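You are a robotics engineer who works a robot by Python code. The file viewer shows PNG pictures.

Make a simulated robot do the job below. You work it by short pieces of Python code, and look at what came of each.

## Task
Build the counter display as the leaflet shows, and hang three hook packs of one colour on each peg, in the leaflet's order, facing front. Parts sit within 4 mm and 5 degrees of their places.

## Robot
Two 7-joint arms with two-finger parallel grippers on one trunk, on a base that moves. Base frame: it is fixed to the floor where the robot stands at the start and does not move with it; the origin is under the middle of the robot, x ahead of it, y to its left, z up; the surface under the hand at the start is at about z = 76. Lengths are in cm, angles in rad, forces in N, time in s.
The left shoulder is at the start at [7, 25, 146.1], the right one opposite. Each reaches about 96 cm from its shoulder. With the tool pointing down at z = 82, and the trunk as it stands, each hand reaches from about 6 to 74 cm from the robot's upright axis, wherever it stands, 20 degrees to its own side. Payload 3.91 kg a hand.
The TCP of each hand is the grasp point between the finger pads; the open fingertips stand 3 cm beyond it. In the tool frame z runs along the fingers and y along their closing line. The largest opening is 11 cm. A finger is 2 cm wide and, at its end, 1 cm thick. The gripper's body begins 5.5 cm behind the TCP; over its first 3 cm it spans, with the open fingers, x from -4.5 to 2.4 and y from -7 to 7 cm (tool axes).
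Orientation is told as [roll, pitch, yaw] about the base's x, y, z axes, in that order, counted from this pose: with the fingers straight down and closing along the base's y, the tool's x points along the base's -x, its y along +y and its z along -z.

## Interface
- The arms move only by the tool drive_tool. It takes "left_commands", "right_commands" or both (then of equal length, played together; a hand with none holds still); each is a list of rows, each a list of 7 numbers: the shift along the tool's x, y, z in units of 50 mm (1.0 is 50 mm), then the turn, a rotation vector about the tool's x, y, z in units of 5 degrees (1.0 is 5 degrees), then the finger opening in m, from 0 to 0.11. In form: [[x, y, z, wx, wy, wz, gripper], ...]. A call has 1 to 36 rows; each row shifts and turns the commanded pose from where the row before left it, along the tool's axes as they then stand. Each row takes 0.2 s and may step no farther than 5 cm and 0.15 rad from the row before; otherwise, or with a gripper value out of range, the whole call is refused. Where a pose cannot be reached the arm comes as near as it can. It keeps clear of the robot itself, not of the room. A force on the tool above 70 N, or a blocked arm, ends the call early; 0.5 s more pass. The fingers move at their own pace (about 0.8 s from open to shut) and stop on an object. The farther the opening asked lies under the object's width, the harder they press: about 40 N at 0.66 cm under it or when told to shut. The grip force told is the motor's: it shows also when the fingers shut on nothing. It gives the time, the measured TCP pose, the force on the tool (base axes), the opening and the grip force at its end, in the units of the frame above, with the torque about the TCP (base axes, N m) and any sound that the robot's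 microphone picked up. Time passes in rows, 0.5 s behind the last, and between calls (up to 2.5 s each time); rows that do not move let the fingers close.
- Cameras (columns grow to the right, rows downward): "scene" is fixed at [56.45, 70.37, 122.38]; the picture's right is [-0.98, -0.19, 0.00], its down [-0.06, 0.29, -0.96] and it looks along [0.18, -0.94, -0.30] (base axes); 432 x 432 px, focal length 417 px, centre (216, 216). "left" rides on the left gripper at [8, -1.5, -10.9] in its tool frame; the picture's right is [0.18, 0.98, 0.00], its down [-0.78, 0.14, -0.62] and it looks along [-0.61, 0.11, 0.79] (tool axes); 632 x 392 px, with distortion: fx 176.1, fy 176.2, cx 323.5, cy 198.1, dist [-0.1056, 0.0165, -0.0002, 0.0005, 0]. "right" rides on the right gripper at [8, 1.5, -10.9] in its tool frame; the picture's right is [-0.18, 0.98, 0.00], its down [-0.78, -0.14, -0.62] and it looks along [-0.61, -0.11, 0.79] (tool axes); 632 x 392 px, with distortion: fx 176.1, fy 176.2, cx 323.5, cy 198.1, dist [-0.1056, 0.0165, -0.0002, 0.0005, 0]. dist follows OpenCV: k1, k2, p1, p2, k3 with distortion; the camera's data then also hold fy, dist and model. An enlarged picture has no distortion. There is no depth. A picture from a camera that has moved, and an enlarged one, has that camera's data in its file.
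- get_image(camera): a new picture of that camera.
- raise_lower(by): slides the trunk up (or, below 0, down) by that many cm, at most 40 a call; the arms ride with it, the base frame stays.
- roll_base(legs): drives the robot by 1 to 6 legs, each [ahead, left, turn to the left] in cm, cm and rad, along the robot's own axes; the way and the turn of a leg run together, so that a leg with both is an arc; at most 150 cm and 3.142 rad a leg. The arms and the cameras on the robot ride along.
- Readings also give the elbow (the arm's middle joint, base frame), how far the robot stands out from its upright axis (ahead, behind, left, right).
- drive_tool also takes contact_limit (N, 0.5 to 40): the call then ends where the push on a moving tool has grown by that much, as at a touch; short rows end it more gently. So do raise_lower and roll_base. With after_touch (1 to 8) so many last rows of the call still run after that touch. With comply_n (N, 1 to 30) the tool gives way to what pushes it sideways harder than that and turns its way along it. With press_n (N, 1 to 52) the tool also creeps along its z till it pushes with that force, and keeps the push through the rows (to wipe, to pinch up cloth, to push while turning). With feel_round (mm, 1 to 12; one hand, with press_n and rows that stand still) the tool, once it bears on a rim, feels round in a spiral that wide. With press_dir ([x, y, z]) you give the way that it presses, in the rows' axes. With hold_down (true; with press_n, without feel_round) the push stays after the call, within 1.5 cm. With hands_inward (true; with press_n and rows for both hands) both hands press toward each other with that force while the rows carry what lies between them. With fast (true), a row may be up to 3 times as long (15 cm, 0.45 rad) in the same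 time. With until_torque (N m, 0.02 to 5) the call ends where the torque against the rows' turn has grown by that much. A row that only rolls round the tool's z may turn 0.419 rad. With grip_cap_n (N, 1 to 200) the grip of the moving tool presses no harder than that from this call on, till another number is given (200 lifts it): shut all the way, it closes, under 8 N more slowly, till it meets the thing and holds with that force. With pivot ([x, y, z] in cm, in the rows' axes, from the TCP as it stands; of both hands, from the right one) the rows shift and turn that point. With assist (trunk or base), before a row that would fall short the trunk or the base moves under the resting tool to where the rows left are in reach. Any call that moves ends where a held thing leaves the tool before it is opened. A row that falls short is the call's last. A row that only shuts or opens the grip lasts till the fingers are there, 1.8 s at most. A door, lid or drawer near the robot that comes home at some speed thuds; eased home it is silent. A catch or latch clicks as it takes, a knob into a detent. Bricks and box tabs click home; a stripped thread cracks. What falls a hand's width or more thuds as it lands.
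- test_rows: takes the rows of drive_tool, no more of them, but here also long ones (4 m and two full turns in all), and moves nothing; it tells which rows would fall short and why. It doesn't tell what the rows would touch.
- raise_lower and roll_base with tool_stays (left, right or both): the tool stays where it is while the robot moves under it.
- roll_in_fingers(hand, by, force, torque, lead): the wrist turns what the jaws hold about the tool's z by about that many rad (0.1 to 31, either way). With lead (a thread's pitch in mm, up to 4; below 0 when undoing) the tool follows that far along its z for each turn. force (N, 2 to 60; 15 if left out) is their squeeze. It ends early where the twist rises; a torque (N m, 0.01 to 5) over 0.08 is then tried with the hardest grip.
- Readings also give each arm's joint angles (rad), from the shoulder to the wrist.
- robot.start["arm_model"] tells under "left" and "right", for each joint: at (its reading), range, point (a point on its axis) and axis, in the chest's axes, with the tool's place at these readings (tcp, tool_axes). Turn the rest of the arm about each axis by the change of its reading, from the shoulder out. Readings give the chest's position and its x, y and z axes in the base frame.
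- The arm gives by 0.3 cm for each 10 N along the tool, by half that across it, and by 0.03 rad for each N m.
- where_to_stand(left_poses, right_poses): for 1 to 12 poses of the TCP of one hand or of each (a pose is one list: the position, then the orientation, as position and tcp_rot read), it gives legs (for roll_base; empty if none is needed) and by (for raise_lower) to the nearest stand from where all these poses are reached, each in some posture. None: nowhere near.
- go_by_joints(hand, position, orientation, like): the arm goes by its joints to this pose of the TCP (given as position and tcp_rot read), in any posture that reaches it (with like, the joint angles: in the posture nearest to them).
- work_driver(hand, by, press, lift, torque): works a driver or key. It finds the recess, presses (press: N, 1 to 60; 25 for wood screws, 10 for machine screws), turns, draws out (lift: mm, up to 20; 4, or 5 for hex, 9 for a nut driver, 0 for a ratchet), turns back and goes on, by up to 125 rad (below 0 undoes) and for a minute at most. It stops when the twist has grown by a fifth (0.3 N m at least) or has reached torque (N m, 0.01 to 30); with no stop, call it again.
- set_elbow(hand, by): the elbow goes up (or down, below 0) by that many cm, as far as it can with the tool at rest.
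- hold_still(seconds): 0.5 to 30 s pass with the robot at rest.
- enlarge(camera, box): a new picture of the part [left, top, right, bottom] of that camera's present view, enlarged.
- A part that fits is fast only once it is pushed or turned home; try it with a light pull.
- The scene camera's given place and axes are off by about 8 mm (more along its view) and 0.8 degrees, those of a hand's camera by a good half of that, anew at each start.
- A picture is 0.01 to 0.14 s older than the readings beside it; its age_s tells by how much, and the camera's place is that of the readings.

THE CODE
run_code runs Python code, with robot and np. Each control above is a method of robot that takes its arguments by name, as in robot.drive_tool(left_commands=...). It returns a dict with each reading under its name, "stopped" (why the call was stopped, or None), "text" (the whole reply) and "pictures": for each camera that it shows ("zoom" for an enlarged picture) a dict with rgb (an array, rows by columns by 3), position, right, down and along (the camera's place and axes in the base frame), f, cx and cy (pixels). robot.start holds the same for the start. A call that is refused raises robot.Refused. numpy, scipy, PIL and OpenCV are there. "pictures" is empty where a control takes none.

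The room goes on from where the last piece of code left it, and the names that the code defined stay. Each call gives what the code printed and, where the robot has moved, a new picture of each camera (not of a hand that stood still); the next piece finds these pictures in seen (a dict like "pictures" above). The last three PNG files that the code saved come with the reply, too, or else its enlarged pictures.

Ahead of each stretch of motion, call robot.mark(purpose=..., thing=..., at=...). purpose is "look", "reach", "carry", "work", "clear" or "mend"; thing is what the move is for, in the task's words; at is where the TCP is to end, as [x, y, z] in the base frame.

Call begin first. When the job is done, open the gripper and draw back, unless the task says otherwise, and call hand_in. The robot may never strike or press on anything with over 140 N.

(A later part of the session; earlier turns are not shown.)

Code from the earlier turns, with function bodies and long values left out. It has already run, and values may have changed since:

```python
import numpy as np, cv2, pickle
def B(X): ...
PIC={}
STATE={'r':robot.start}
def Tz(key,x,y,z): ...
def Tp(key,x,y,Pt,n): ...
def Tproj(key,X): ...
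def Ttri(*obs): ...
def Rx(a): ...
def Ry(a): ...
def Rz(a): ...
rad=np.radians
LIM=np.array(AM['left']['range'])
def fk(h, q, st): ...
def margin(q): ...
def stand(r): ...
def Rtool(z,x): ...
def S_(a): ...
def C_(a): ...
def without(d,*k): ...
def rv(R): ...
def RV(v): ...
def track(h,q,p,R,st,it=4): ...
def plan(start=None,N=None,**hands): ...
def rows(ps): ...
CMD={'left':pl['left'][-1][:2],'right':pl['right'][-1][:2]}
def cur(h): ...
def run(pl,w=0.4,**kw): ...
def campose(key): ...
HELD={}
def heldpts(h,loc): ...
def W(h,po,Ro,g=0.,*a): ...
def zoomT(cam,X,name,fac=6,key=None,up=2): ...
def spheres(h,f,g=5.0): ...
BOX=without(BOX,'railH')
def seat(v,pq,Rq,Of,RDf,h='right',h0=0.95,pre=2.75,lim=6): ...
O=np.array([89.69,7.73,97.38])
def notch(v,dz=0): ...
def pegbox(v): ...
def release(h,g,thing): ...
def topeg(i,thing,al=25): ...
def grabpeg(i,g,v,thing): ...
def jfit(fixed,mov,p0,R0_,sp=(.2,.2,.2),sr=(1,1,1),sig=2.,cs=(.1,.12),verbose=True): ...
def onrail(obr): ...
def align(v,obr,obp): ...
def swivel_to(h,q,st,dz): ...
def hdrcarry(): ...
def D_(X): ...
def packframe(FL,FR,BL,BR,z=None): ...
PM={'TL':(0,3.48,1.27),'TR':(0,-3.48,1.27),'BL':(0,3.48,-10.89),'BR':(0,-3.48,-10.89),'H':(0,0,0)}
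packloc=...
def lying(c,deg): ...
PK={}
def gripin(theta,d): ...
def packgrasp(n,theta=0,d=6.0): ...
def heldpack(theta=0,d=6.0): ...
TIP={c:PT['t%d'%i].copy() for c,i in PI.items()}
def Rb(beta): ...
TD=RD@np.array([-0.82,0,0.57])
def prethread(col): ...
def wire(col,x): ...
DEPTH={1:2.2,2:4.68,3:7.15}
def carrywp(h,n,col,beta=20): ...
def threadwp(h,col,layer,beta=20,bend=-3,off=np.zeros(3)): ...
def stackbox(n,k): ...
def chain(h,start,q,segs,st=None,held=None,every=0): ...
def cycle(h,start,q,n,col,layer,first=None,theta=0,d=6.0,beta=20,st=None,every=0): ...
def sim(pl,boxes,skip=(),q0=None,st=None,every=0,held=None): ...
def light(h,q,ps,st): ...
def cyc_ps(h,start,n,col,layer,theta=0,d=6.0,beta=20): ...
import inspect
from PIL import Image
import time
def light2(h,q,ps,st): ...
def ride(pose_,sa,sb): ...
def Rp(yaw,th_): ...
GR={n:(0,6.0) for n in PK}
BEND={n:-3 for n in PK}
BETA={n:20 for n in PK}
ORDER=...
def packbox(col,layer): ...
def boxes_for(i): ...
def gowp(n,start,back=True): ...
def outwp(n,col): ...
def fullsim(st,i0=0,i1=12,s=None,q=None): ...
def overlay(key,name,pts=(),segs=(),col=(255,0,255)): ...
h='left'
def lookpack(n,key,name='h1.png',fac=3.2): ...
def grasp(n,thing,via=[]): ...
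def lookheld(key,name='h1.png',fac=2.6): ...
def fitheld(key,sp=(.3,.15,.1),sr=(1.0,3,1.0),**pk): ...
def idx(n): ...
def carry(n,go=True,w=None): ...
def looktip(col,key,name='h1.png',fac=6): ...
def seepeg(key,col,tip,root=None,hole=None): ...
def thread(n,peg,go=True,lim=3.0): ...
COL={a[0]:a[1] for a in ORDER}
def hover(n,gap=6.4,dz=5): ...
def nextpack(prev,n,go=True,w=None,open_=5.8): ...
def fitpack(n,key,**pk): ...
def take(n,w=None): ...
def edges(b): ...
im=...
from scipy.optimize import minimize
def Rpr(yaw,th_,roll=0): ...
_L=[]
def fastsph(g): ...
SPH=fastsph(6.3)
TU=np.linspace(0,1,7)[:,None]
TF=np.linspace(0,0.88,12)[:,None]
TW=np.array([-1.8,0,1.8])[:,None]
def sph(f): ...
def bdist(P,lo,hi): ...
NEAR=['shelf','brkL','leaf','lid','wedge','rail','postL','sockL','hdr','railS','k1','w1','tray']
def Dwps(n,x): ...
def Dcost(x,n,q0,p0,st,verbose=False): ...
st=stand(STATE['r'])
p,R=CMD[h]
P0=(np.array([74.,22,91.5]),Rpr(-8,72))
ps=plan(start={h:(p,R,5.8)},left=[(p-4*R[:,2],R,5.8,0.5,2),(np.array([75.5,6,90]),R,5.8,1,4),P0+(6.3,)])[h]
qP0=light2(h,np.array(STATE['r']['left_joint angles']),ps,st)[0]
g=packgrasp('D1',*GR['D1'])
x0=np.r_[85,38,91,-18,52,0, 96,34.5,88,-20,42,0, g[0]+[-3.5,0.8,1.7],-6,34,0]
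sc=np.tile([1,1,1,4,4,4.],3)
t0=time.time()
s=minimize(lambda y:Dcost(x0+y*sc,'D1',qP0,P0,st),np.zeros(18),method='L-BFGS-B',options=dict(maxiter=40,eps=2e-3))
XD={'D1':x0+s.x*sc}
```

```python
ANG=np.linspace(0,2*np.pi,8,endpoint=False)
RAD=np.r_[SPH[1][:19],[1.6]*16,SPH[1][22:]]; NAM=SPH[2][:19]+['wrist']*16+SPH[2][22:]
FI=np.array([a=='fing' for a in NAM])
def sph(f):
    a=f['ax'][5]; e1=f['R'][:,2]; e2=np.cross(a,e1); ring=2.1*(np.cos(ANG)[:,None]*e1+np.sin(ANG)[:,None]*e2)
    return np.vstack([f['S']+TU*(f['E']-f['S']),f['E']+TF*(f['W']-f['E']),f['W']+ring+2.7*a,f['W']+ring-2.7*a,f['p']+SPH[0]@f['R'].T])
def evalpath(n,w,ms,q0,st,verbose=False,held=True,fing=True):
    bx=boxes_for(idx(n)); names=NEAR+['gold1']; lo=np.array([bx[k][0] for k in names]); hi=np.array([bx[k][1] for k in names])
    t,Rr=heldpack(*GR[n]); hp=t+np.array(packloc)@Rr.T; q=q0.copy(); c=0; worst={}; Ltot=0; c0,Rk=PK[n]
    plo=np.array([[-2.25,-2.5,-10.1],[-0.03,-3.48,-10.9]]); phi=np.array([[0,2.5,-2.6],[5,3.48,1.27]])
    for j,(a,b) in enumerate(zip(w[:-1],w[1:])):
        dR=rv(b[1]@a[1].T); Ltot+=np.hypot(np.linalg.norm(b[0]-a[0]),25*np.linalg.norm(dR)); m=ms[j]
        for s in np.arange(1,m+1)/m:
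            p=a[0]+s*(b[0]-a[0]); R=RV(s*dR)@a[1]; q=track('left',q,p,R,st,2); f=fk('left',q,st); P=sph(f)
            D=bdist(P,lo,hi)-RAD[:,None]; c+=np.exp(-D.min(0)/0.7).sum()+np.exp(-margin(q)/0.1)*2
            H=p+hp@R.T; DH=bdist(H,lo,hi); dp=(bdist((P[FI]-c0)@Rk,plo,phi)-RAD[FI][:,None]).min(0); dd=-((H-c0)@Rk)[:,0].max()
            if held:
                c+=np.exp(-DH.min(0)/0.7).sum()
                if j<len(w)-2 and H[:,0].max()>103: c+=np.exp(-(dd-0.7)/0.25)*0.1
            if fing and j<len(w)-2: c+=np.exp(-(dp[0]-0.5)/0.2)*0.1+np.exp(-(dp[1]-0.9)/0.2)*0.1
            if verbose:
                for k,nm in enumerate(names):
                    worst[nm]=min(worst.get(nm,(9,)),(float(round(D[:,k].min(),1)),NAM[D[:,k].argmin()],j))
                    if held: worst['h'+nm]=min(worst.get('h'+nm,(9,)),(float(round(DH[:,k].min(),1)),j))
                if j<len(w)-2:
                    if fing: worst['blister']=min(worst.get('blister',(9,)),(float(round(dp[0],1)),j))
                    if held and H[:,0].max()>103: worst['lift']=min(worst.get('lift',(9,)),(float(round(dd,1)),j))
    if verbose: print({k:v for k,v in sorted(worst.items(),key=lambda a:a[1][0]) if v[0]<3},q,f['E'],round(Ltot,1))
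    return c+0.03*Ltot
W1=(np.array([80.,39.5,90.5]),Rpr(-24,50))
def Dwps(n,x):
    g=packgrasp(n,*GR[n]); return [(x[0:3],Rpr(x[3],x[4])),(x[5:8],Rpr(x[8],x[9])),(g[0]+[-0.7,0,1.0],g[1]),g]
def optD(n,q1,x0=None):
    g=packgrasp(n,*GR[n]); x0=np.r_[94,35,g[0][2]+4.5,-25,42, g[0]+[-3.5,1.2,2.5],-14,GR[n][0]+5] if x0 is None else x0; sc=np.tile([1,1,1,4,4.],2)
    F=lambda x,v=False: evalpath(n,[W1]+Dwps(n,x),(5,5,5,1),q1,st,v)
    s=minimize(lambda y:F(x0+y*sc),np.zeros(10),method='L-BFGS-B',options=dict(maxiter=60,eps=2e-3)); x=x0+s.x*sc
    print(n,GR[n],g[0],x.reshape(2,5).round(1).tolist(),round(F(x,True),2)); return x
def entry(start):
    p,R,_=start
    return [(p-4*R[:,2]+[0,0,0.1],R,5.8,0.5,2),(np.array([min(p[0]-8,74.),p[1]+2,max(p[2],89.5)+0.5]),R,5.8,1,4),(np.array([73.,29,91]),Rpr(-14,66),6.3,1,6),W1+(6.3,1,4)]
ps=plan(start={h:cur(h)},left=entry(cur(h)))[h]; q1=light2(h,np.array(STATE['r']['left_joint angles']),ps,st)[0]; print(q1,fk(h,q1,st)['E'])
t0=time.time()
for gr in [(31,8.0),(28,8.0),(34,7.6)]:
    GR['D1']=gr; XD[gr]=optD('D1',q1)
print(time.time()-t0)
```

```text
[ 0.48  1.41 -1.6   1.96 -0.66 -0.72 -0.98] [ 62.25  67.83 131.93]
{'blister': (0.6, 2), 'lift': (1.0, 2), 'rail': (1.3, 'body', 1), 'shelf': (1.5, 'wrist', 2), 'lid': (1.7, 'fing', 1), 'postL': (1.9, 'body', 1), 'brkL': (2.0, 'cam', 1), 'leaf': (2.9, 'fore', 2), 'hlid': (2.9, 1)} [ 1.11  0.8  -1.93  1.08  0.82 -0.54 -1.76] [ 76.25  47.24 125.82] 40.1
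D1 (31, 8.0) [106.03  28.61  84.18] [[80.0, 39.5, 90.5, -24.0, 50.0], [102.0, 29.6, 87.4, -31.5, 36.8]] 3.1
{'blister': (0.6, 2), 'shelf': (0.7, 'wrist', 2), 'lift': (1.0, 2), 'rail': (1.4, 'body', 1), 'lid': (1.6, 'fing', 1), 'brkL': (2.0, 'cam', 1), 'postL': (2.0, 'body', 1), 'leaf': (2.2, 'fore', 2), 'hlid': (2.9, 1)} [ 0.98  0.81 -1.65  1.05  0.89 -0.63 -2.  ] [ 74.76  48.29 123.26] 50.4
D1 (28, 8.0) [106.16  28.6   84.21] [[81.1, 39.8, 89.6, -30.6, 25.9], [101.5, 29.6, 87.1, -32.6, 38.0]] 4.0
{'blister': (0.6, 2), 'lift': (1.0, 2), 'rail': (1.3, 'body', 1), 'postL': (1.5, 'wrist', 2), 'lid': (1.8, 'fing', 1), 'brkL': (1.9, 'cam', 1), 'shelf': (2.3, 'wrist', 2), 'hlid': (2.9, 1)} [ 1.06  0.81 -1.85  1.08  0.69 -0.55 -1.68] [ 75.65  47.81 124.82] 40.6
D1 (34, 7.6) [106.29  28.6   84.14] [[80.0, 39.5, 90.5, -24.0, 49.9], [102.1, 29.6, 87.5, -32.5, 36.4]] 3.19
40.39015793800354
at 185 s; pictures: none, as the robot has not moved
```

```python
from scipy.interpolate import CubicSpline
def Dpath(n,x):
    g=packgrasp(n,*GR[n]); e=g[0]+[-0.7,0,1.0]; yaw=np.degrees(np.arctan2(g[1][1,0],g[1][0,0]))
    us=np.array([80,91,97,101.5,e[0]]); Y=np.vstack([[39.5,90.5,-24,50],x.reshape(3,4),[e[1],e[2],yaw,GR[n][0]]])
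    cs=CubicSpline(us,Y,bc_type='natural'); uu=np.r_[80,84,88,np.linspace(90,101.5,10),np.linspace(101.5,e[0],6)[1:]]
    return [(np.array([u,y[0],y[1]]),Rpr(y[2],y[3])) for u,y in zip(uu,cs(uu))]+[g],cs(uu,2)
def optD(n,q1,x0=None,it=60):
    g=packgrasp(n,*GR[n]); z=g[0][2]; t_=GR[n][0]
    x0=np.r_[35,max(z+4.5,87.5),-28,44, 32,z+3.7,-28,t_+9, 29.8,z+2.8,-20,t_+4] if x0 is None else x0; sc=np.tile([1,1,4,4.],3)
    def F(x,v=False):
        w,a=Dpath(n,x); return evalpath(n,w,[1]*len(w),q1,st,v)+0.3*((a/[1,1,4,4])**2).sum()
    s=minimize(lambda y:F(x0+y*sc),np.zeros(12),method='L-BFGS-B',options=dict(maxiter=it,eps=2e-3)); x=x0+s.x*sc
    print(n,GR[n],g[0],x.reshape(3,4).round(1).tolist(),round(F(x,True),2)); return x
t0=time.time()
for gr in [(32,8.0),(34,8.0)]:
    GR['D1']=gr; XD[gr]=optD('D1',q1)
GR['D1']=(32,8.0); q1b=swivel_to(h,q1,st,-10); print(q1b); optD('D1',q1b)
print(time.time()-t0)
```

```text
{'blister': (0.6, 15), 'lift': (1.0, 16), 'brkL': (1.7, 'cam', 9), 'lid': (1.7, 'body', 8), 'shelf': (1.9, 'wrist', 16), 'rail': (1.9, 'body', 8), 'postL': (2.0, 'wrist', 16), 'hpostL': (2.9, 2)} [ 0.99  0.82 -1.7   1.09  0.74 -0.6  -1.83] [ 74.71  48.69 123.49] 48.5
D1 (32, 8.0) [105.98  28.61  84.16] [[34.5, 90.2, -40.6, 34.8], [31.2, 87.9, -48.2, 39.3], [29.6, 87.0, -30.6, 35.1]] 4.39
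{'blister': (0.6, 15), 'lift': (1.0, 16), 'postL': (1.3, 'wrist', 16), 'rail': (1.6, 'wrist', 15), 'brkL': (1.7, 'cam', 9), 'lid': (1.7, 'body', 8), 'shelf': (2.5, 'wrist', 15), 'hpostL': (2.9, 2)} [ 0.93  0.83 -1.6   1.1   0.64 -0.62 -1.81] [ 73.87  49.36 122.35] 48.4
D1 (34, 8.0) [105.89  28.61  84.14] [[34.4, 89.9, -40.4, 33.0], [31.2, 87.8, -47.8, 37.6], [29.6, 87.1, -30.4, 34.6]] 4.68
[-0.64  1.04 -0.14  1.96 -0.26 -0.47 -1.82]
{'blister': (0.6, 15), 'lift': (1.0, 16), 'brkL': (1.5, 'cam', 9), 'lid': (1.7, 'body', 9), 'shelf': (1.8, 'wrist', 16), 'rail': (1.8, 'body', 10), 'postL': (2.1, 'wrist', 15)} [ 0.88  0.82 -1.48  1.09  0.69 -0.66 -1.94] [ 73.24  49.5  121.29] 45.0
D1 (32, 8.0) [105.98  28.61  84.16] [[34.6, 91.4, -37.4, 51.0], [31.6, 89.0, -42.9, 47.3], [29.7, 86.9, -28.2, 35.8]] 4.17
38.924426794052124
at 185 s; pictures: none, as the robot has not moved
```

```python
GR['D1']=(32,8.0); BETA['D1']=29; BEND['D1']=19
XD={'D1':np.r_[34.8,90.3,-34,42, 31.5,88.2,-38,41, 29.6,87.0,-26,35.5]}
def prethreadn(n):
    col=COL[n]; return TIP[col]+(np.array([-1.0,-0.08,0.08]) if n[0]=='D' else TD*0.9+[0,-0.08,-0.05])
def Din(n,gap=6.3,sp=0.35): return [a+(gap,sp,2) for a in Dpath(n,XD[n])[0]]
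def Dout(n):
    w=Din(n,0,0.4)[::-1][1:]; pt=prethreadn(n); b=BETA[n]; w=[a[:3]+(0.4 if a[0][0]>90 else 0.8,2) for a in w]
    return w+[(np.array([70.,37,91.]),Rpr(-16,64),0,1,6),W(h,pt+[-6,3 if COL[n]!='gold' else 1,0.3],Rb(b+8),0,1,5),W(h,pt+[-1.5,0,0],Rb(b),0,0.6,1.5),W(h,pt,Rb(b),0,0.4)]
def sim2(ps,q,bx,held=None,st=None):
    st=st or stand(STATE['r']); names=list(bx); lo=np.array([bx[k][0] for k in names]); hi=np.array([bx[k][1] for k in names]); worst={}; mm=(9,); dq=0; j6=9
    for k,((pp,Rp_,_),(p,R,g)) in enumerate(zip(ps[:-1],ps[1:])):
        qa=q
        for a in (0.5,1):
            pa=pp+a*(p-pp); Ra=RV(a*rv(R@Rp_.T))@Rp_; q=track(h,q,pa,Ra,st,2); f=fk(h,q,st); D=bdist(sph(f),lo,hi)-RAD[:,None]
            for j,nm in enumerate(names): worst[nm]=min(worst.get(nm,(99,)),(float(round(D[:,j].min(),1)),NAM[D[:,j].argmin()],k))
            if held is not None:
                DH=bdist(pa+held@Ra.T,lo,hi)
                for j,nm in enumerate(names): worst['h-'+nm]=min(worst.get('h-'+nm,(99,)),(float(round(DH[:,j].min(),1)),k))
        m=np.minimum(q-LIM[:,0],LIM[:,1]-q); mm=min(mm,(float(round(m.min(),2)),int(m.argmin()+1),k)); dq=max(dq,np.abs(q-qa).max()); j6=min(j6,abs(q[5]))
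    print('n',len(ps)-1,mm,'dq %.2f j6 %.2f'%(dq,j6),q,f['E'].round(),{k:v for k,v in sorted(worst.items(),key=lambda a:a[1][0]) if v[0]<2.5}); return q
keep=HELD[h]
n='D1'; bx=boxes_for(idx(n)); q=np.array(STATE['r']['left_joint angles'])
ps=plan(start={h:cur(h)[:2]+(5.8,)},left=entry(cur(h))[:-1]+[Din(n,6.3,1)[0]]+Din(n)[1:])[h]; q=sim2(ps,q,without(bx,'red1'))
HELD[h]=heldpack(*GR[n]); ps=plan(start={h:ps[-1]},left=Dout(n))[h]; q=sim2(ps,q,bx,heldpts(h,packloc))
ps=plan(start={h:ps[-1]},left=threadwp(h,'silver',1,BETA[n],BEND[n]))[h]; q=sim2(ps,q,without(bx,'w2'),heldpts(h,packloc))
HELD[h]=keep
```

```text
n 49 (0.25, 6, 4) dq 0.18 j6 0.21 [ 1.17  0.78 -2.05  1.09  0.79 -0.51 -1.64] [ 77.  46. 127.] {'green1': (0.3, 'fing', 0), 'D': (0.5, 'fing', 48), 'lid': (1.4, 'fing', 28), 'rail': (1.4, 'body', 31), 'brkL': (1.5, 'cam', 33), 'shelf': (1.7, 'fore', 47), 'postL': (1.8, 'wrist', 46)}
n 39 (0.14, 6, 34) dq 0.20 j6 0.21 [ 0.37  0.48 -1.51  1.56 -1.08 -1.8  -1.13] [ 60.  44. 106.] {'h-D': (0.2, 0), 'D': (0.7, 'fing', 0), 'h-w2': (0.9, 38), 'h-leg': (1.1, 0), 'lid': (1.4, 'fing', 17), 'rail': (1.4, 'body', 12), 'brkL': (1.5, 'cam', 13), 'shelf': (1.7, 'fore', 0), 'postL': (1.8, 'wrist', 0)}
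n 10 (0.21, 6, 0) dq 0.06 j6 1.72 [ 0.45  0.43 -1.5   1.25 -1.14 -1.72 -0.96] [ 62.  41. 106.] {'h-gold1': (1.0, 8), 'h-red1': (1.0, 6), 'h-k2': (1.1, 9), 'h-hdr': (1.2, 9), 'gold1': (1.3, 'fing', 9), 'red1': (1.3, 'fing', 9), 'h-rail': (1.4, 9), 'table': (2.1, 'wrist', 9)}
at 185 s; pictures: none, as the robot has not moved
```

```python
W1Y=[39.5,90.5,-24,50]
def Dpath(n,x):
    g=packgrasp(n,*GR[n]); e=g[0]+[-0.7,0,1.0]; yaw=np.degrees(np.arctan2(g[1][1,0],g[1][0,0]))
    us=np.array([80,91,97,101.5,e[0]]); Y=np.vstack([W1Y,x.reshape(3,4),[e[1],e[2],yaw,GR[n][0]]])
    cs=CubicSpline(us,Y,bc_type='natural'); uu=np.r_[80,84,88,np.linspace(90,101.5,10),np.linspace(101.5,e[0],6)[1:]]
    return [(np.array([u,y[0],y[1]]),Rpr(y[2],y[3])) for u,y in zip(uu,cs(uu))]+[g],cs(uu,2)
MID=[72.,30,90,-10,50]
def entry(start):
    p,R,_=start
    return [(p-4*R[:,2]*[1,1,0]+[0,0,0.1],R,5.8,0.5,2),(np.array([min(p[0]-8,74.),p[1]+2,max(p[2],89.5)+0.5]),R,5.8,1,4),(np.array(MID[:3]),Rpr(*MID[3:]),6.3,1,6)]
def Dout(n):
    w=Din(n,0,0.4)[::-1][1:]; pt=prethreadn(n); b=BETA[n]; w=[a[:3]+(0.4 if a[0][0]>90 else 0.8,2) for a in w]
    return w+[(np.array([70.,36.5,90.5]),Rpr(-12,W1Y[3]+8),0,1,6),W(h,pt+[-6,3 if COL[n]!='gold' else 1,0.3],Rb(b+10),0,1,5),W(h,pt+[-1.5,0,0],Rb(b),0,0.6,1.5),W(h,pt,Rb(b),0,0.4)]
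def trycycle(n,start,q,prevbox):
    keep=HELD[h]; bx=boxes_for(idx(n)); col=COL[n]
    ps=plan(start={h:start},left=entry(start)+[Din(n,6.3,1)[0]]+Din(n)[1:])[h]; q=sim2(ps,q,without(bx,prevbox))
    HELD[h]=heldpack(*GR[n]); ps=plan(start={h:ps[-1]},left=Dout(n))[h]; q=sim2(ps,q,bx,heldpts(h,packloc))
    ps=plan(start={h:ps[-1]},left=threadwp(h,col,ORDER[idx(n)][2],BETA[n],BEND[n]))[h]; q=sim2(ps,q,without(bx,'w1','w2','w3','w4'),heldpts(h,packloc))
    HELD[h]=keep; return ps[-1],q
for w1,mid,x in [([38.5,89.5,-20,36],[72.,30,89.5,-8,50],[34.6,89.6,-32,35, 31.4,87.9,-38,38, 29.6,87.0,-26,35]),([38.5,89,-14,32],[72.,30,89,-4,46],[34.6,89.6,-32,34, 31.3,87.9,-42,38, 29.6,87.0,-28,35])]:
    W1Y=w1; MID=mid; XD['D1']=np.array(x); e=trycycle('D1',cur(h)[:2]+(5.8,),np.array(STATE['r']['left_joint angles']),'red1'); print()
```

```text
n 48 (0.24, 6, 4) dq 0.19 j6 0.26 [ 0.93  0.82 -1.59  1.09  0.71 -0.63 -1.89] [ 74.  49. 122.] {'green1': (0.3, 'fing', 0), 'D': (0.5, 'fing', 47), 'rail': (1.2, 'body', 30), 'lid': (1.5, 'fing', 28), 'brkL': (1.6, 'cam', 32), 'shelf': (1.9, 'wrist', 44), 'postL': (1.9, 'body', 31)}
n 39 (0.15, 6, 34) dq 0.17 j6 0.26 [ 0.37  0.48 -1.51  1.56 -1.08 -1.8  -1.14] [ 60.  44. 106.] {'h-D': (0.2, 0), 'D': (0.7, 'fing', 0), 'h-w2': (0.9, 38), 'h-leg': (1.1, 0), 'rail': (1.2, 'body', 15), 'lid': (1.5, 'fing', 16), 'brkL': (1.6, 'cam', 13), 'shelf': (1.9, 'wrist', 1), 'postL': (1.9, 'body', 10)}
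n 10 (0.21, 6, 0) dq 0.06 j6 1.72 [ 0.45  0.43 -1.49  1.25 -1.14 -1.72 -0.96] [ 62.  41. 106.] {'h-gold1': (1.0, 8), 'h-red1': (1.0, 6), 'h-k2': (1.1, 9), 'h-hdr': (1.2, 9), 'gold1': (1.3, 'fing', 9), 'red1': (1.3, 'fing', 9), 'h-rail': (1.4, 9), 'table': (2.1, 'wrist', 9)}

n 50 (0.24, 6, 4) dq 0.17 j6 0.22 [ 0.88  0.82 -1.49  1.09  0.69 -0.65 -1.93] [ 73.  49. 121.] {'green1': (0.3, 'fing', 0), 'D': (0.5, 'fing', 49), 'rail': (1.4, 'body', 31), 'lid': (1.6, 'fing', 28), 'brkL': (1.7, 'cam', 32), 'shelf': (1.8, 'wrist', 47), 'postL': (2.1, 'body', 35)}
n 41 (0.18, 6, 35) dq 0.16 j6 0.22 [ 0.34  0.48 -1.47  1.56 -1.11 -1.78 -1.15] [ 59.  44. 105.] {'h-D': (0.2, 0), 'D': (0.7, 'fing', 0), 'h-w2': (0.9, 40), 'h-leg': (1.1, 0), 'rail': (1.5, 'body', 16), 'lid': (1.6, 'fing', 18), 'brkL': (1.7, 'cam', 14), 'shelf': (1.9, 'wrist', 1), 'postL': (2.1, 'body', 11), 'h-lid': (2.4, 24)}
n 10 (0.24, 6, 0) dq 0.06 j6 1.70 [ 0.43  0.43 -1.46  1.25 -1.17 -1.7  -0.97] [ 61.  41. 106.] {'h-gold1': (1.0, 8), 'h-red1': (1.0, 6), 'h-k2': (1.1, 9), 'h-hdr': (1.2, 9), 'gold1': (1.3, 'fing', 9), 'red1': (1.3, 'fing', 9), 'h-rail': (1.4, 9), 'table': (2.1, 'wrist', 9)}
at 185 s; pictures: none, as the robot has not moved
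```

```python
src=inspect.getsource(evalpath).replace("np.exp(-margin(q)/0.1)*2","np.exp(-margin(q)/0.1)*2+np.exp(-(-q[5]-0.3)/0.07)*0.3").replace("q=q0.copy(); c=0;","q=q0.copy(); c=0; j6=[];").replace("f=fk('left',q,st); P=sph(f)","f=fk('left',q,st); P=sph(f); j6.append(q[5])").replace("round(Ltot,1))","round(Ltot,1),np.round(j6,2))")
exec(src)
W1Y=[38.5,89.5,-14,34]; MID=[72.,30,89.5,-4,48]
ps=plan(start={h:cur(h)},left=entry(cur(h))+[Din('D1',6.3,1)[0]])[h]; q1=light2(h,np.array(STATE['r']['left_joint angles']),ps,st)[0]; print(q1,fk(h,q1,st)['E'])
x=optD('D1',q1,np.array([34.6,89.6,-26,30, 31.4,87.9,-30,34, 29.6,87.0,-22,34]))
```

```text
[ 0.47  1.37 -1.43  1.99  0.03 -0.75 -1.42] [ 62.83  67.14 130.72]
{'blister': (0.5, 15), 'lift': (1.0, 16), 'lid': (1.1, 'fing', 6), 'rail': (1.3, 'body', 6), 'shelf': (1.8, 'wrist', 15), 'postL': (1.9, 'body', 10), 'brkL': (2.0, 'cam', 8), 'hlid': (2.4, 7)} [ 0.86  0.82 -1.44  1.09  0.68 -0.67 -1.95] [ 72.97  49.6  120.89] 39.2 [-0.65 -0.56 -0.53 -0.51 -0.49 -0.47 -0.47 -0.46 -0.47 -0.48 -0.5  -0.54 -0.56 -0.6  -0.63 -0.66 -0.69 -0.67]
D1 (32, 8.0) [105.98  28.61  84.16] [[34.3, 88.4, -29.8, 29.2], [32.0, 87.3, -34.0, 27.7], [29.9, 86.6, -21.3, 30.6]] 5.1
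at 185 s; pictures: none, as the robot has not moved
```

```python
XD['D1']=x
e=trycycle('D1',cur(h)[:2]+(5.8,),np.array(STATE['r']['left_joint angles']),'red1')
wi=Din('D1',6.3,0.7); print([a[0].round(1).tolist() for a in wi[:6]])
r=nextpack('A3','D1',w=entry(cur(h))+[Din('D1',6.3,1)[0]]+wi[1:5])
zoomT('scene',[97,32,92],'s1.png',2.6,key='sD1')
zoomT('left',[104,33,83],'h1.png',2.0,key='hD0')
overlay('hD0','h1.png',[PK['D1'][0]+PK['D1'][1]@np.array(PM[a]) for a in PM],sum([edges(BOX[k]) for k in ('lid',)],[]))
```

```text
n 46 (0.25, 6, 4) dq 0.18 j6 0.46 [ 0.86  0.82 -1.45  1.09  0.69 -0.66 -1.95] [ 73.  50. 121.] {'green1': (0.3, 'fing', 0), 'D': (0.5, 'fing', 45), 'lid': (1.1, 'fing', 28), 'rail': (1.3, 'body', 29), 'shelf': (1.8, 'wrist', 41), 'postL': (1.9, 'body', 33), 'brkL': (2.0, 'cam', 30)}
n 37 (0.16, 6, 32) dq 0.20 j6 0.46 [ 0.35  0.48 -1.49  1.56 -1.1  -1.79 -1.14] [ 60.  44. 105.] {'h-D': (0.2, 0), 'D': (0.7, 'fing', 0), 'h-w2': (0.9, 36), 'lid': (1.1, 'fing', 14), 'h-leg': (1.1, 0), 'rail': (1.3, 'body', 14), 'shelf': (1.8, 'wrist', 1), 'postL': (1.9, 'body', 10), 'brkL': (2.0, 'cam', 12), 'h-lid': (2.4, 14)}
n 10 (0.22, 6, 0) dq 0.06 j6 1.71 [ 0.44  0.43 -1.48  1.25 -1.15 -1.71 -0.96] [ 62.  41. 106.] {'h-gold1': (1.0, 8), 'h-red1': (1.0, 6), 'h-k2': (1.1, 9), 'h-hdr': (1.2, 9), 'gold1': (1.3, 'fing', 9), 'red1': (1.3, 'fing', 9), 'h-rail': (1.4, 9), 'table': (2.1, 'wrist', 9)}
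[[80.0, 38.5, 89.5], [84.0, 36.9, 89.3], [88.0, 35.4, 88.9], [90.0, 34.7, 88.6], [91.3, 34.2, 88.4], [92.6, 33.7, 88.1]]
left n=22 (0.24, 'J6', 6) dq=0.17 err=0.00 q=[ 0.79  1.23 -1.56  1.66  0.66 -0.5  -2.21] E=[ 68.  63. 129.] {'green1': (0.6, 'fing', 1)} arms 14.3
left off [ 0.04  0.   -0.27] [-0.12  0.03 -0.16]
t 186.0 stopped: None stand [ 22.87  16.05 -27.6  139.48]
left [84.5   3.74 88.95] z [0.999, 0.001, 0.052] x [-0.052, 0.002, 0.999] gap 5.84 gf 0.1 F [-0.44 -0.08  1.  ] Tq [ 0.01  0.05 -0.01] 
    q [0.552, 0.339, -1.459, 1.244, -0.942, -1.595, -1.08] E [ 63.88  35.8  106.92]
left off [ 0.16  0.05 -0.16] [ 0.02  0.03 -0.12]
t 191.7 stopped: None stand [ 22.83  16.35 -27.6  139.62]
left [91.43 34.25 88.22] z [0.419, -0.245, -0.874] x [0.755, -0.441, 0.486] gap 6.25 gf 0.0 F [ 0.06 -0.08 -1.2 ] Tq [ 0.   -0.04 -0.01] 
    q [0.785, 1.223, -1.548, 1.66, 0.656, -0.508, -2.206] E [ 67.52  62.54 128.86]
at 192 s; pictures: scene, left, s1.png, h1.png
```

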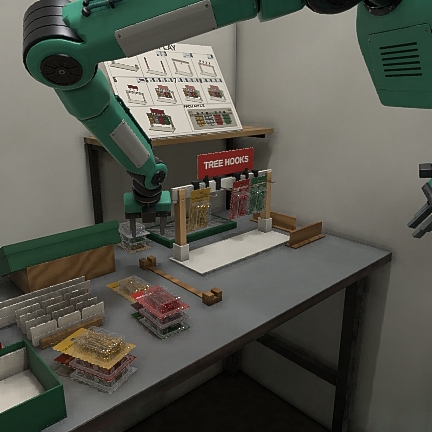

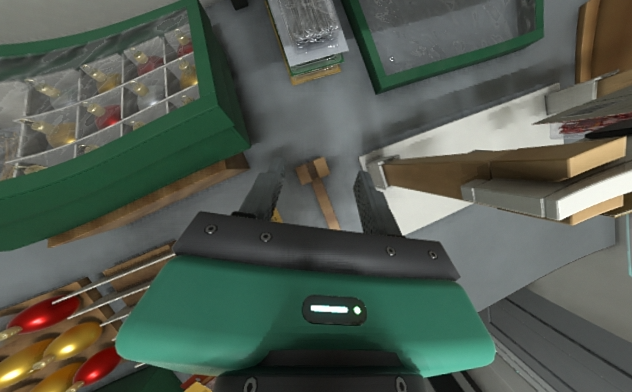

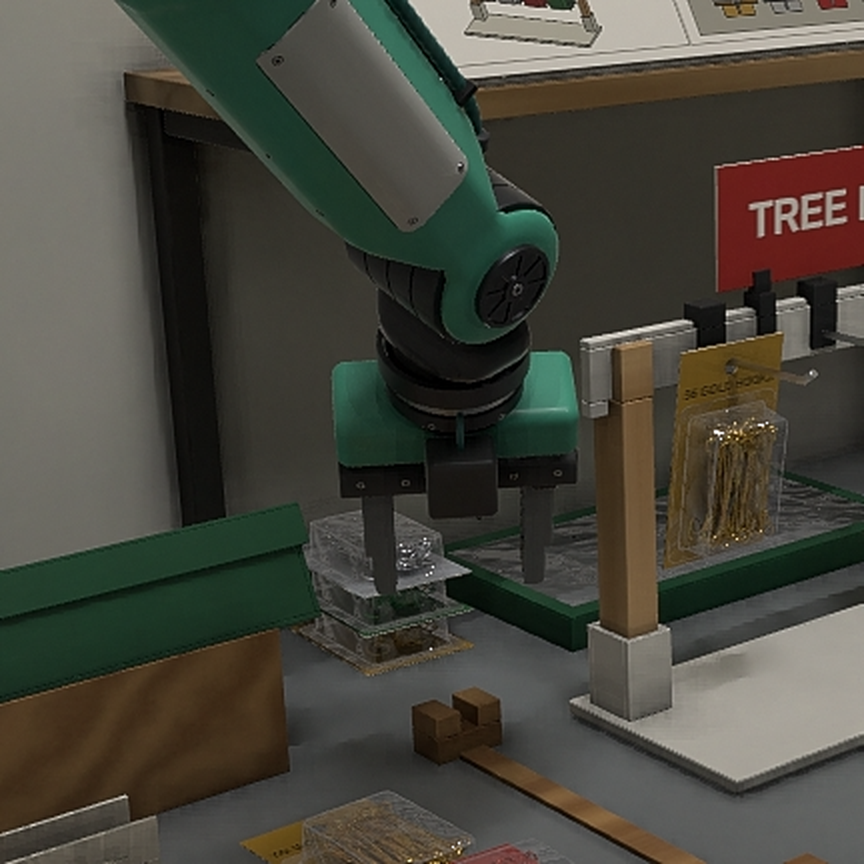

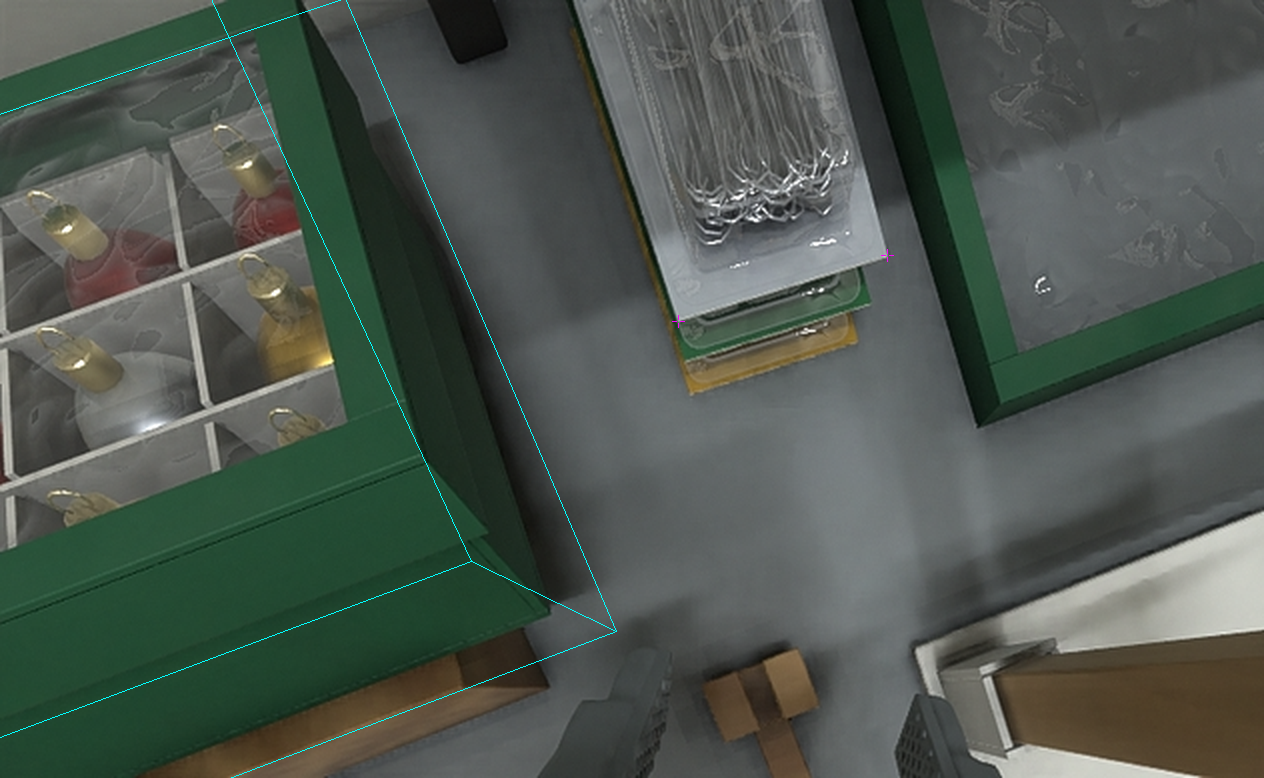

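```python
print(Ttri(('hD0',420,457),('sD1',298,504)),Ttri(('hD0',548,612),('sD1',319,616)),Ttri(('hD0',487,533),('sD1',308,543)))
for z,pts in ((80.76,[(677,321),(887,256),(578,0),(824,0)]),(78.46,[(684,361),(871,304)]),(76.16,[(690,394),(858,342),(572,30)])):
    P=np.array([Tz('hD0',x,y,z) for x,y in pts]); c,Rk=PK['D1']; print(z,P.round(2).tolist(),((P-c)@Rk)[:,1:].round(2).tolist())
pm,Rm=campose('hD0'); print(pm-CMD[h][0],np.degrees(rv(Rm@CMD[h][1].T)))
```

```text
(array([99.69, 38.53, 88.88]), [0.03, 0.03]) (array([97.61, 38.88, 83.41]), [0.03, 0.03]) (array([98.81, 38.55, 86.97]), [0.02, 0.02])
80.76 [[104.84, 32.17, 80.76], [104.54, 25.19, 80.76], [113.29, 31.65, 80.76], [111.39, 24.79, 80.76]] [[3.51, -10.87], [-3.47, -10.89], [3.33, -2.41], [-3.6, -4.03]]
78.46 [[104.86, 32.15, 78.46], [104.52, 25.19, 78.46]] [[3.49, -10.85], [-3.48, -10.91]]
76.16 [[104.85, 32.13, 76.16], [104.53, 25.19, 76.16], [116.95, 31.54, 76.16]] [[3.47, -10.86], [-3.48, -10.91], [3.37, 1.26]]
[ 0.2  -0.07 -0.14] [-0.09  0.02 -0.02]
at 192 s; pictures: none, as the robot has not moved
```

```python
for k,z in (('D1',80.78),('D2',78.48),('D3',76.18)): PK[k]=lying([115.47,28.16,z],-2.9)
wi=Din('D1',6.3,0.35); pl=plan(left=wi[5:]); sim2(pl[h],np.array(STATE['r']['left_joint angles']),boxes_for(idx('D1')))
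robot.mark(purpose='reach',thing='silver hook pack',at=list(B(wi[-1][0])))
r=run(pl,w=0.2,contact_limit=5)
HELD[h]=heldpack(*GR['D1'])
if not r['stopped']:
    r=run({h:[cur(h),cur(h)[:2]+(0.,)]},w=0,grip_cap_n=12)
lookheld('gD1',fac=2.4); zoomT('scene',[97,30,95],'s1.png',2.6,key='sD2')
```

```text
n 21 (0.46, 7, 4) dq 0.09 j6 0.47 [ 0.86  0.82 -1.45  1.08  0.69 -0.66 -1.96] [ 73.  50. 121.] {'D': (0.5, 'fing', 20), 'lid': (1.1, 'fing', 3), 'rail': (1.3, 'body', 3), 'shelf': (1.8, 'wrist', 17), 'postL': (1.9, 'body', 8), 'brkL': (2.0, 'cam', 5)}
left off [-0.01 -0.07 -0.16] [-0.03  0.32  0.  ]
t 198.9 stopped: None stand [ 22.83  16.36 -27.6  139.49]
left [105.88  28.57  84.02] z [0.525, -0.027, -0.851] x [0.85, -0.043, 0.525] gap 6.25 gf 0.0 F [ 0.38 -0.84  0.4 ] Tq [-0.01 -0.02  0.02] 
    q [0.852, 0.827, -1.44, 1.1, 0.682, -0.668, -1.962] E [ 73.03  49.69 120.85]
left off [-0.04 -0.05 -0.11] [ 0.   -0.15  0.03]
t 200.3 stopped: None stand [ 22.84  16.34 -27.6  139.49]
left [105.86  28.58  84.04] z [0.531, -0.027, -0.847] x [0.846, -0.042, 0.531] gap 4.93 gf 8.6 F [0.74 0.18 1.2 ] Tq [-0.03 -0.06 -0.02] 
    q [0.85, 0.829, -1.44, 1.103, 0.67, -0.667, -1.951] E [ 72.81  49.9  120.99]
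at 200 s; pictures: scene, left, h1.png, s1.png
```

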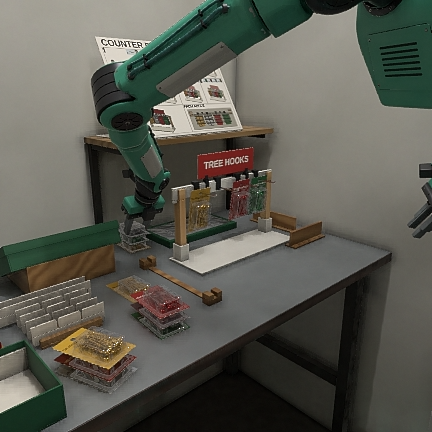

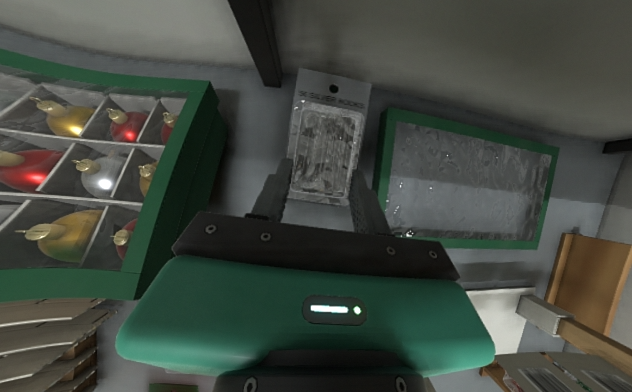

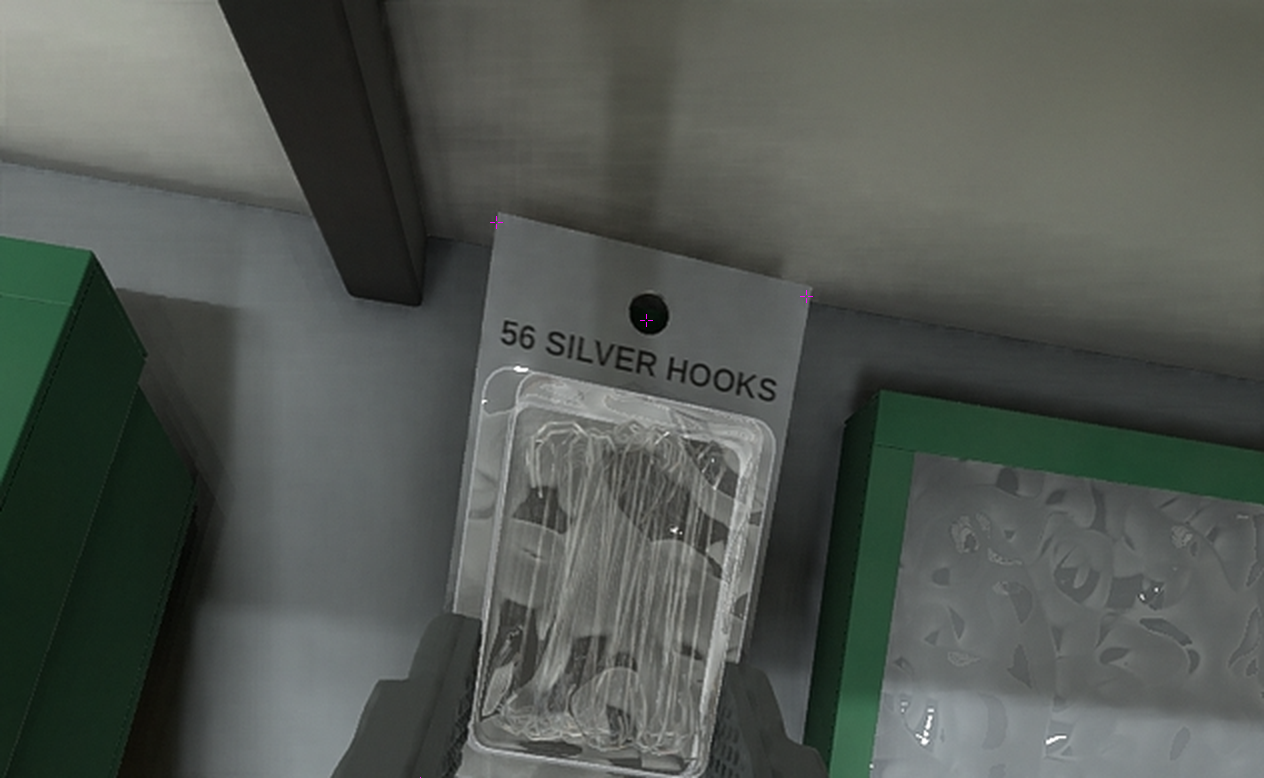

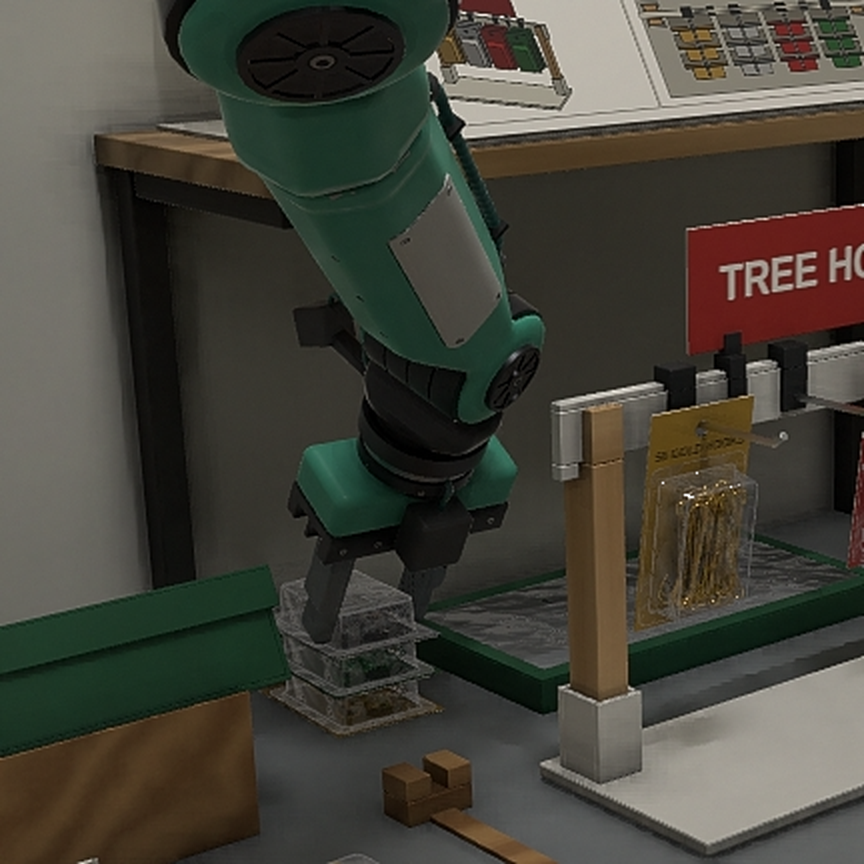

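```python
fitheld('gD1',sp=(.3,.15,.2),TL=(499,212),TR=(812,288),H=(649,314))
def carryD(n,go=True):
    i=idx(n); _,col,l=ORDER[i]; pl=plan(left=Dout(n)); sim2(pl[h],np.array(STATE['r']['left_joint angles']),boxes_for(i),heldpts(h,packloc))
    if not go: return
    robot.mark(purpose='carry',thing=col+' hook pack',at=list(B(W(h,wire(col,DEPTH[l]),Rb(BEND[n]))[0])))
    k=next(j for j,a in enumerate(pl[h]) if a[0][0]<80) if len(pl[h])>37 else None
    r=run(pl,w=0.3); looktip(col,'t'+n); return r
_V=len(plan(left=Dout('D1'))[h])-1; print(_V)
_plan=plan
def plan(start=None,N=None,**hands):
    pl=_plan(start,N,**hands); n=len(next(iter(pl.values())))-1
    return _plan(start,36,**hands) if 36<n<=40 else pl
pl=plan(left=Dout('D1')); rw=np.array(rows(pl[h])); print(len(rw),np.linalg.norm(rw[:,:3],axis=1).max(),np.linalg.norm(rw[:,3:6],axis=1).max()*rad(5))
r=carryD('D1')
zoomT('scene',[104,30,82],'s1.png',5,key='sD3')
```

```text
held [ 6.33 -0.04  7.95] d [ 0.   -0.04 -0.01] [-0.1   1.64  0.12] res [-0.0, 0.0, -0.0, 0.0, 0.0, -1.0]
36
36 0.7185679197967824 0.11534424850420313
n 36 (0.17, 6, 31) dq 0.19 j6 0.47 [ 0.35  0.48 -1.48  1.58 -1.08 -1.78 -1.16] [ 60.  44. 105.] {'h-D': (0.0, 0), 'D': (0.8, 'fing', 0), 'h-w2': (0.9, 35), 'lid': (1.1, 'fing', 13), 'h-leg': (1.2, 0), 'rail': (1.3, 'body', 13), 'shelf': (1.8, 'wrist', 1), 'postL': (1.9, 'body', 9), 'brkL': (2.0, 'cam', 11), 'h-lid': (2.3, 13)}
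left off [ 0.13 -0.14 -0.14] [-0.18  0.09  0.14]
t 208.1 stopped: None stand [ 22.77  16.29 -27.6  139.42]
left [72.5  11.48 89.48] z [1.0, 0.008, 0.022] x [-0.022, 0.005, 1.0] gap 4.93 gf 8.2 F [ 0.42 -0.06 -0.4 ] Tq [-0.02  0.05 -0.02] 
    q [0.229, 0.464, -1.309, 1.583, -1.19, -1.681, -1.206] E [ 56.19  45.04 103.74]
hole px [624.26 488.54] tip px [592.76 465.97] hole [80.31 11.61 95.98]
at 208 s; pictures: scene, left, h1.png, s1.png
```

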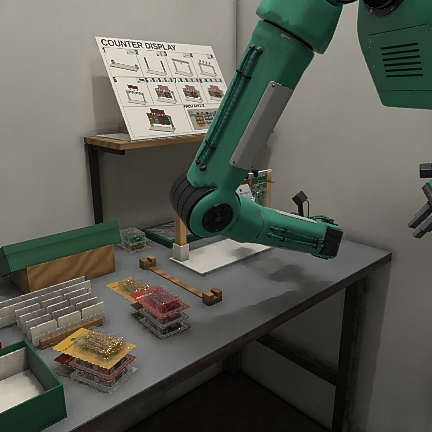

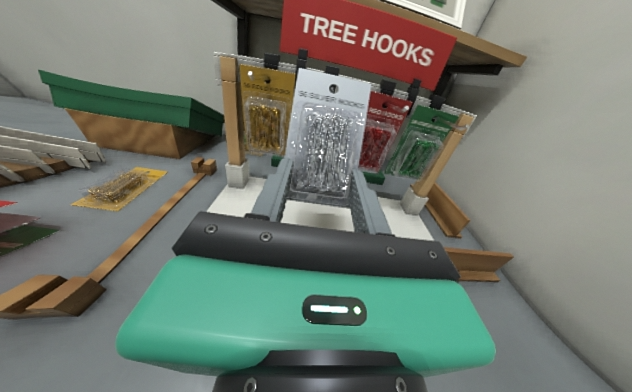

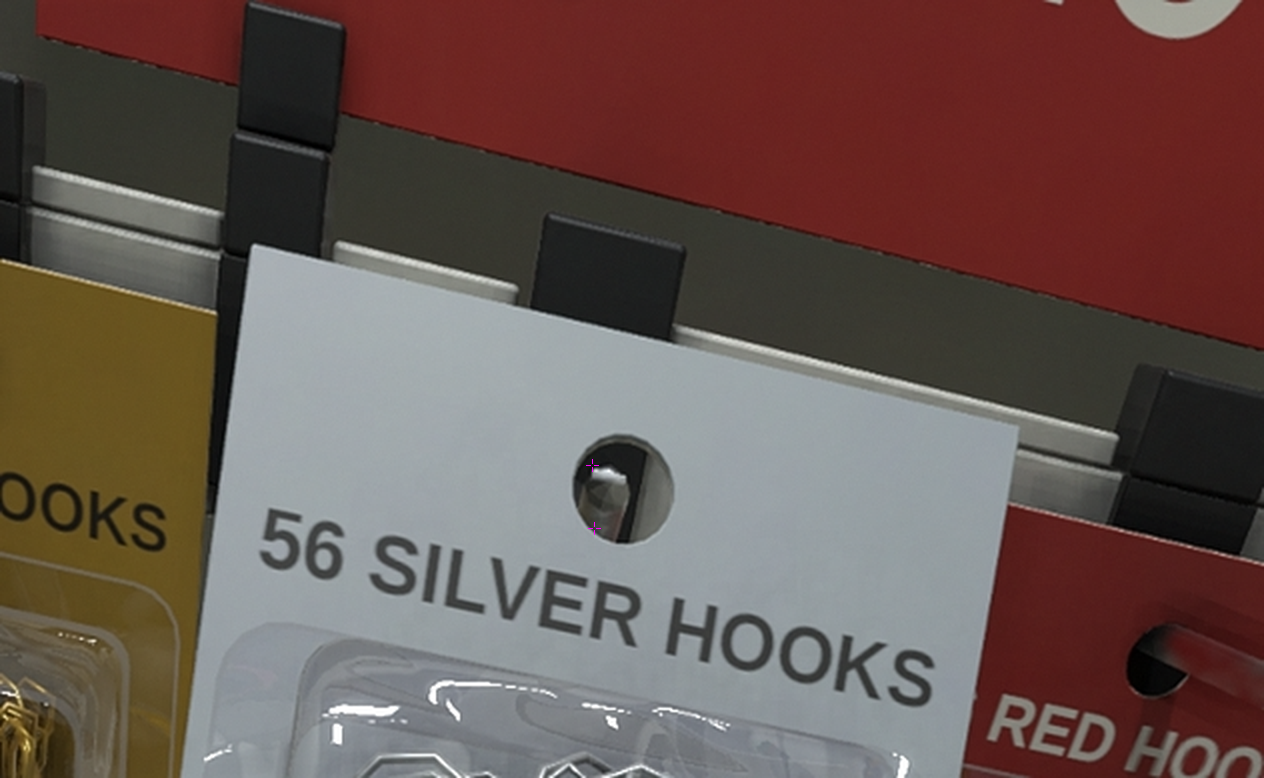

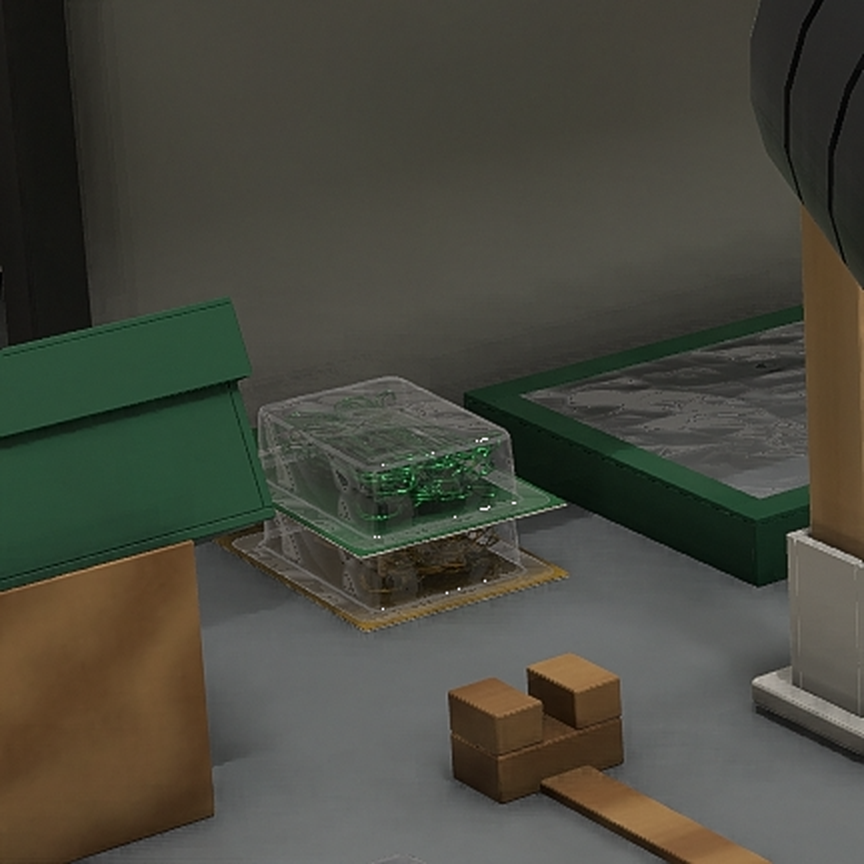

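```python
def rootfromclip(key,col,a,b):
    X=Tp(key,(a[0]+b[0])/2,(a[1]+b[1])/2,O+[-0.86,0,0],[1,0,0]); print('clip top',X); return tuple(Tproj(key,X+[0,0,-CLIPH])[0])
X=Tp('eA3',(610+732)/2,(224+255)/2,O+[-0.86,0,0],[1,0,0]); print(X)
CLIPH=2.72
peg=seepeg('tD1','silver',(606,488),rootfromclip('tD1','silver',(548,214),(686,247)),(624,489))
thread('D1',peg,go=False)
```

```text
[88.83  3.49 98.01]
clip top [88.83 11.65 98.1 ]
hole d [-0. -0. -0.]
meas tip [81.18 11.63 95.91] [ 0.   -0.16 -0.15] root [88.81 11.65 95.38] [ 0.   -0.08 -0.12] cmd-meas [0.09 0.15 0.1 ]
tip [81.27 11.78 96.01] knee [81.99 11.78 95.49] root [88.9  11.8  95.49] hole now [80.22 11.68 96.09]
left n=11 (0.33, 'J6', 0) dq=0.06 err=0.00 q=[ 0.34  0.42 -1.3   1.27 -1.26 -1.61 -1.02] E=[ 59.  42. 104.] {'held-gold1': (0.9, 10), 'held-k2': (1.0, 11), 'held-hdr': (1.1, 11), 'held-red1': (1.1, 11), 'held-rail': (1.3, 11)} arms 16.4
[[80.22 80.58 80.97 81.32 81.65 81.99 82.75 83.85 84.94 86.02 87.07 87.56]
 [11.68 11.73 11.77 11.78 11.78 11.78 11.78 11.79 11.79 11.79 11.79 11.79]
 [96.09 96.11 96.11 95.92 95.69 95.49 95.45 95.44 95.41 95.38 95.34 95.32]]
at 208 s; pictures: none, as the robot has not moved
```

```python
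r=thread('D1',peg); looktip('silver','eD1',fac=3)
zoomT('scene',[70,12,84],'s1.png',3,key='s1')
```

```text
left n=11 (0.33, 'J6', 0) dq=0.06 err=0.00 q=[ 0.34  0.42 -1.3   1.27 -1.26 -1.61 -1.02] E=[ 59.  42. 104.] {'held-gold1': (0.9, 10), 'held-k2': (1.0, 11), 'held-hdr': (1.1, 11), 'held-red1': (1.1, 11), 'held-rail': (1.3, 11)} arms 16.4
[[80.22 80.58 80.97 81.32 81.65 81.99 82.75 83.85 84.94 86.02 87.07 87.56]
 [11.68 11.73 11.77 11.78 11.78 11.78 11.78 11.79 11.79 11.79 11.79 11.79]
 [96.09 96.11 96.11 95.92 95.69 95.49 95.45 95.44 95.41 95.38 95.34 95.32]]
left off [ 0.01  0.   -0.03] [ 0.19  0.09 -0.06]
t 212.5 stopped: None stand [ 22.81  16.3  -27.6  139.42]
left [81.03 11.7  87.52] z [0.981, 0.004, 0.196] x [-0.196, -0.002, 0.981] gap 4.93 gf 7.9 F [ 0.2  0.4 -0.3] Tq [-0.01  0.03 -0.03] 
    q [0.328, 0.428, -1.286, 1.29, -1.269, -1.604, -1.026] E [ 58.89  42.69 104.51]
hole px [618.78 477.32] tip px [681.63 318.16] hole [87.59 11.76 95.28]
at 212 s; pictures: scene, left, h1.png, s1.png
```

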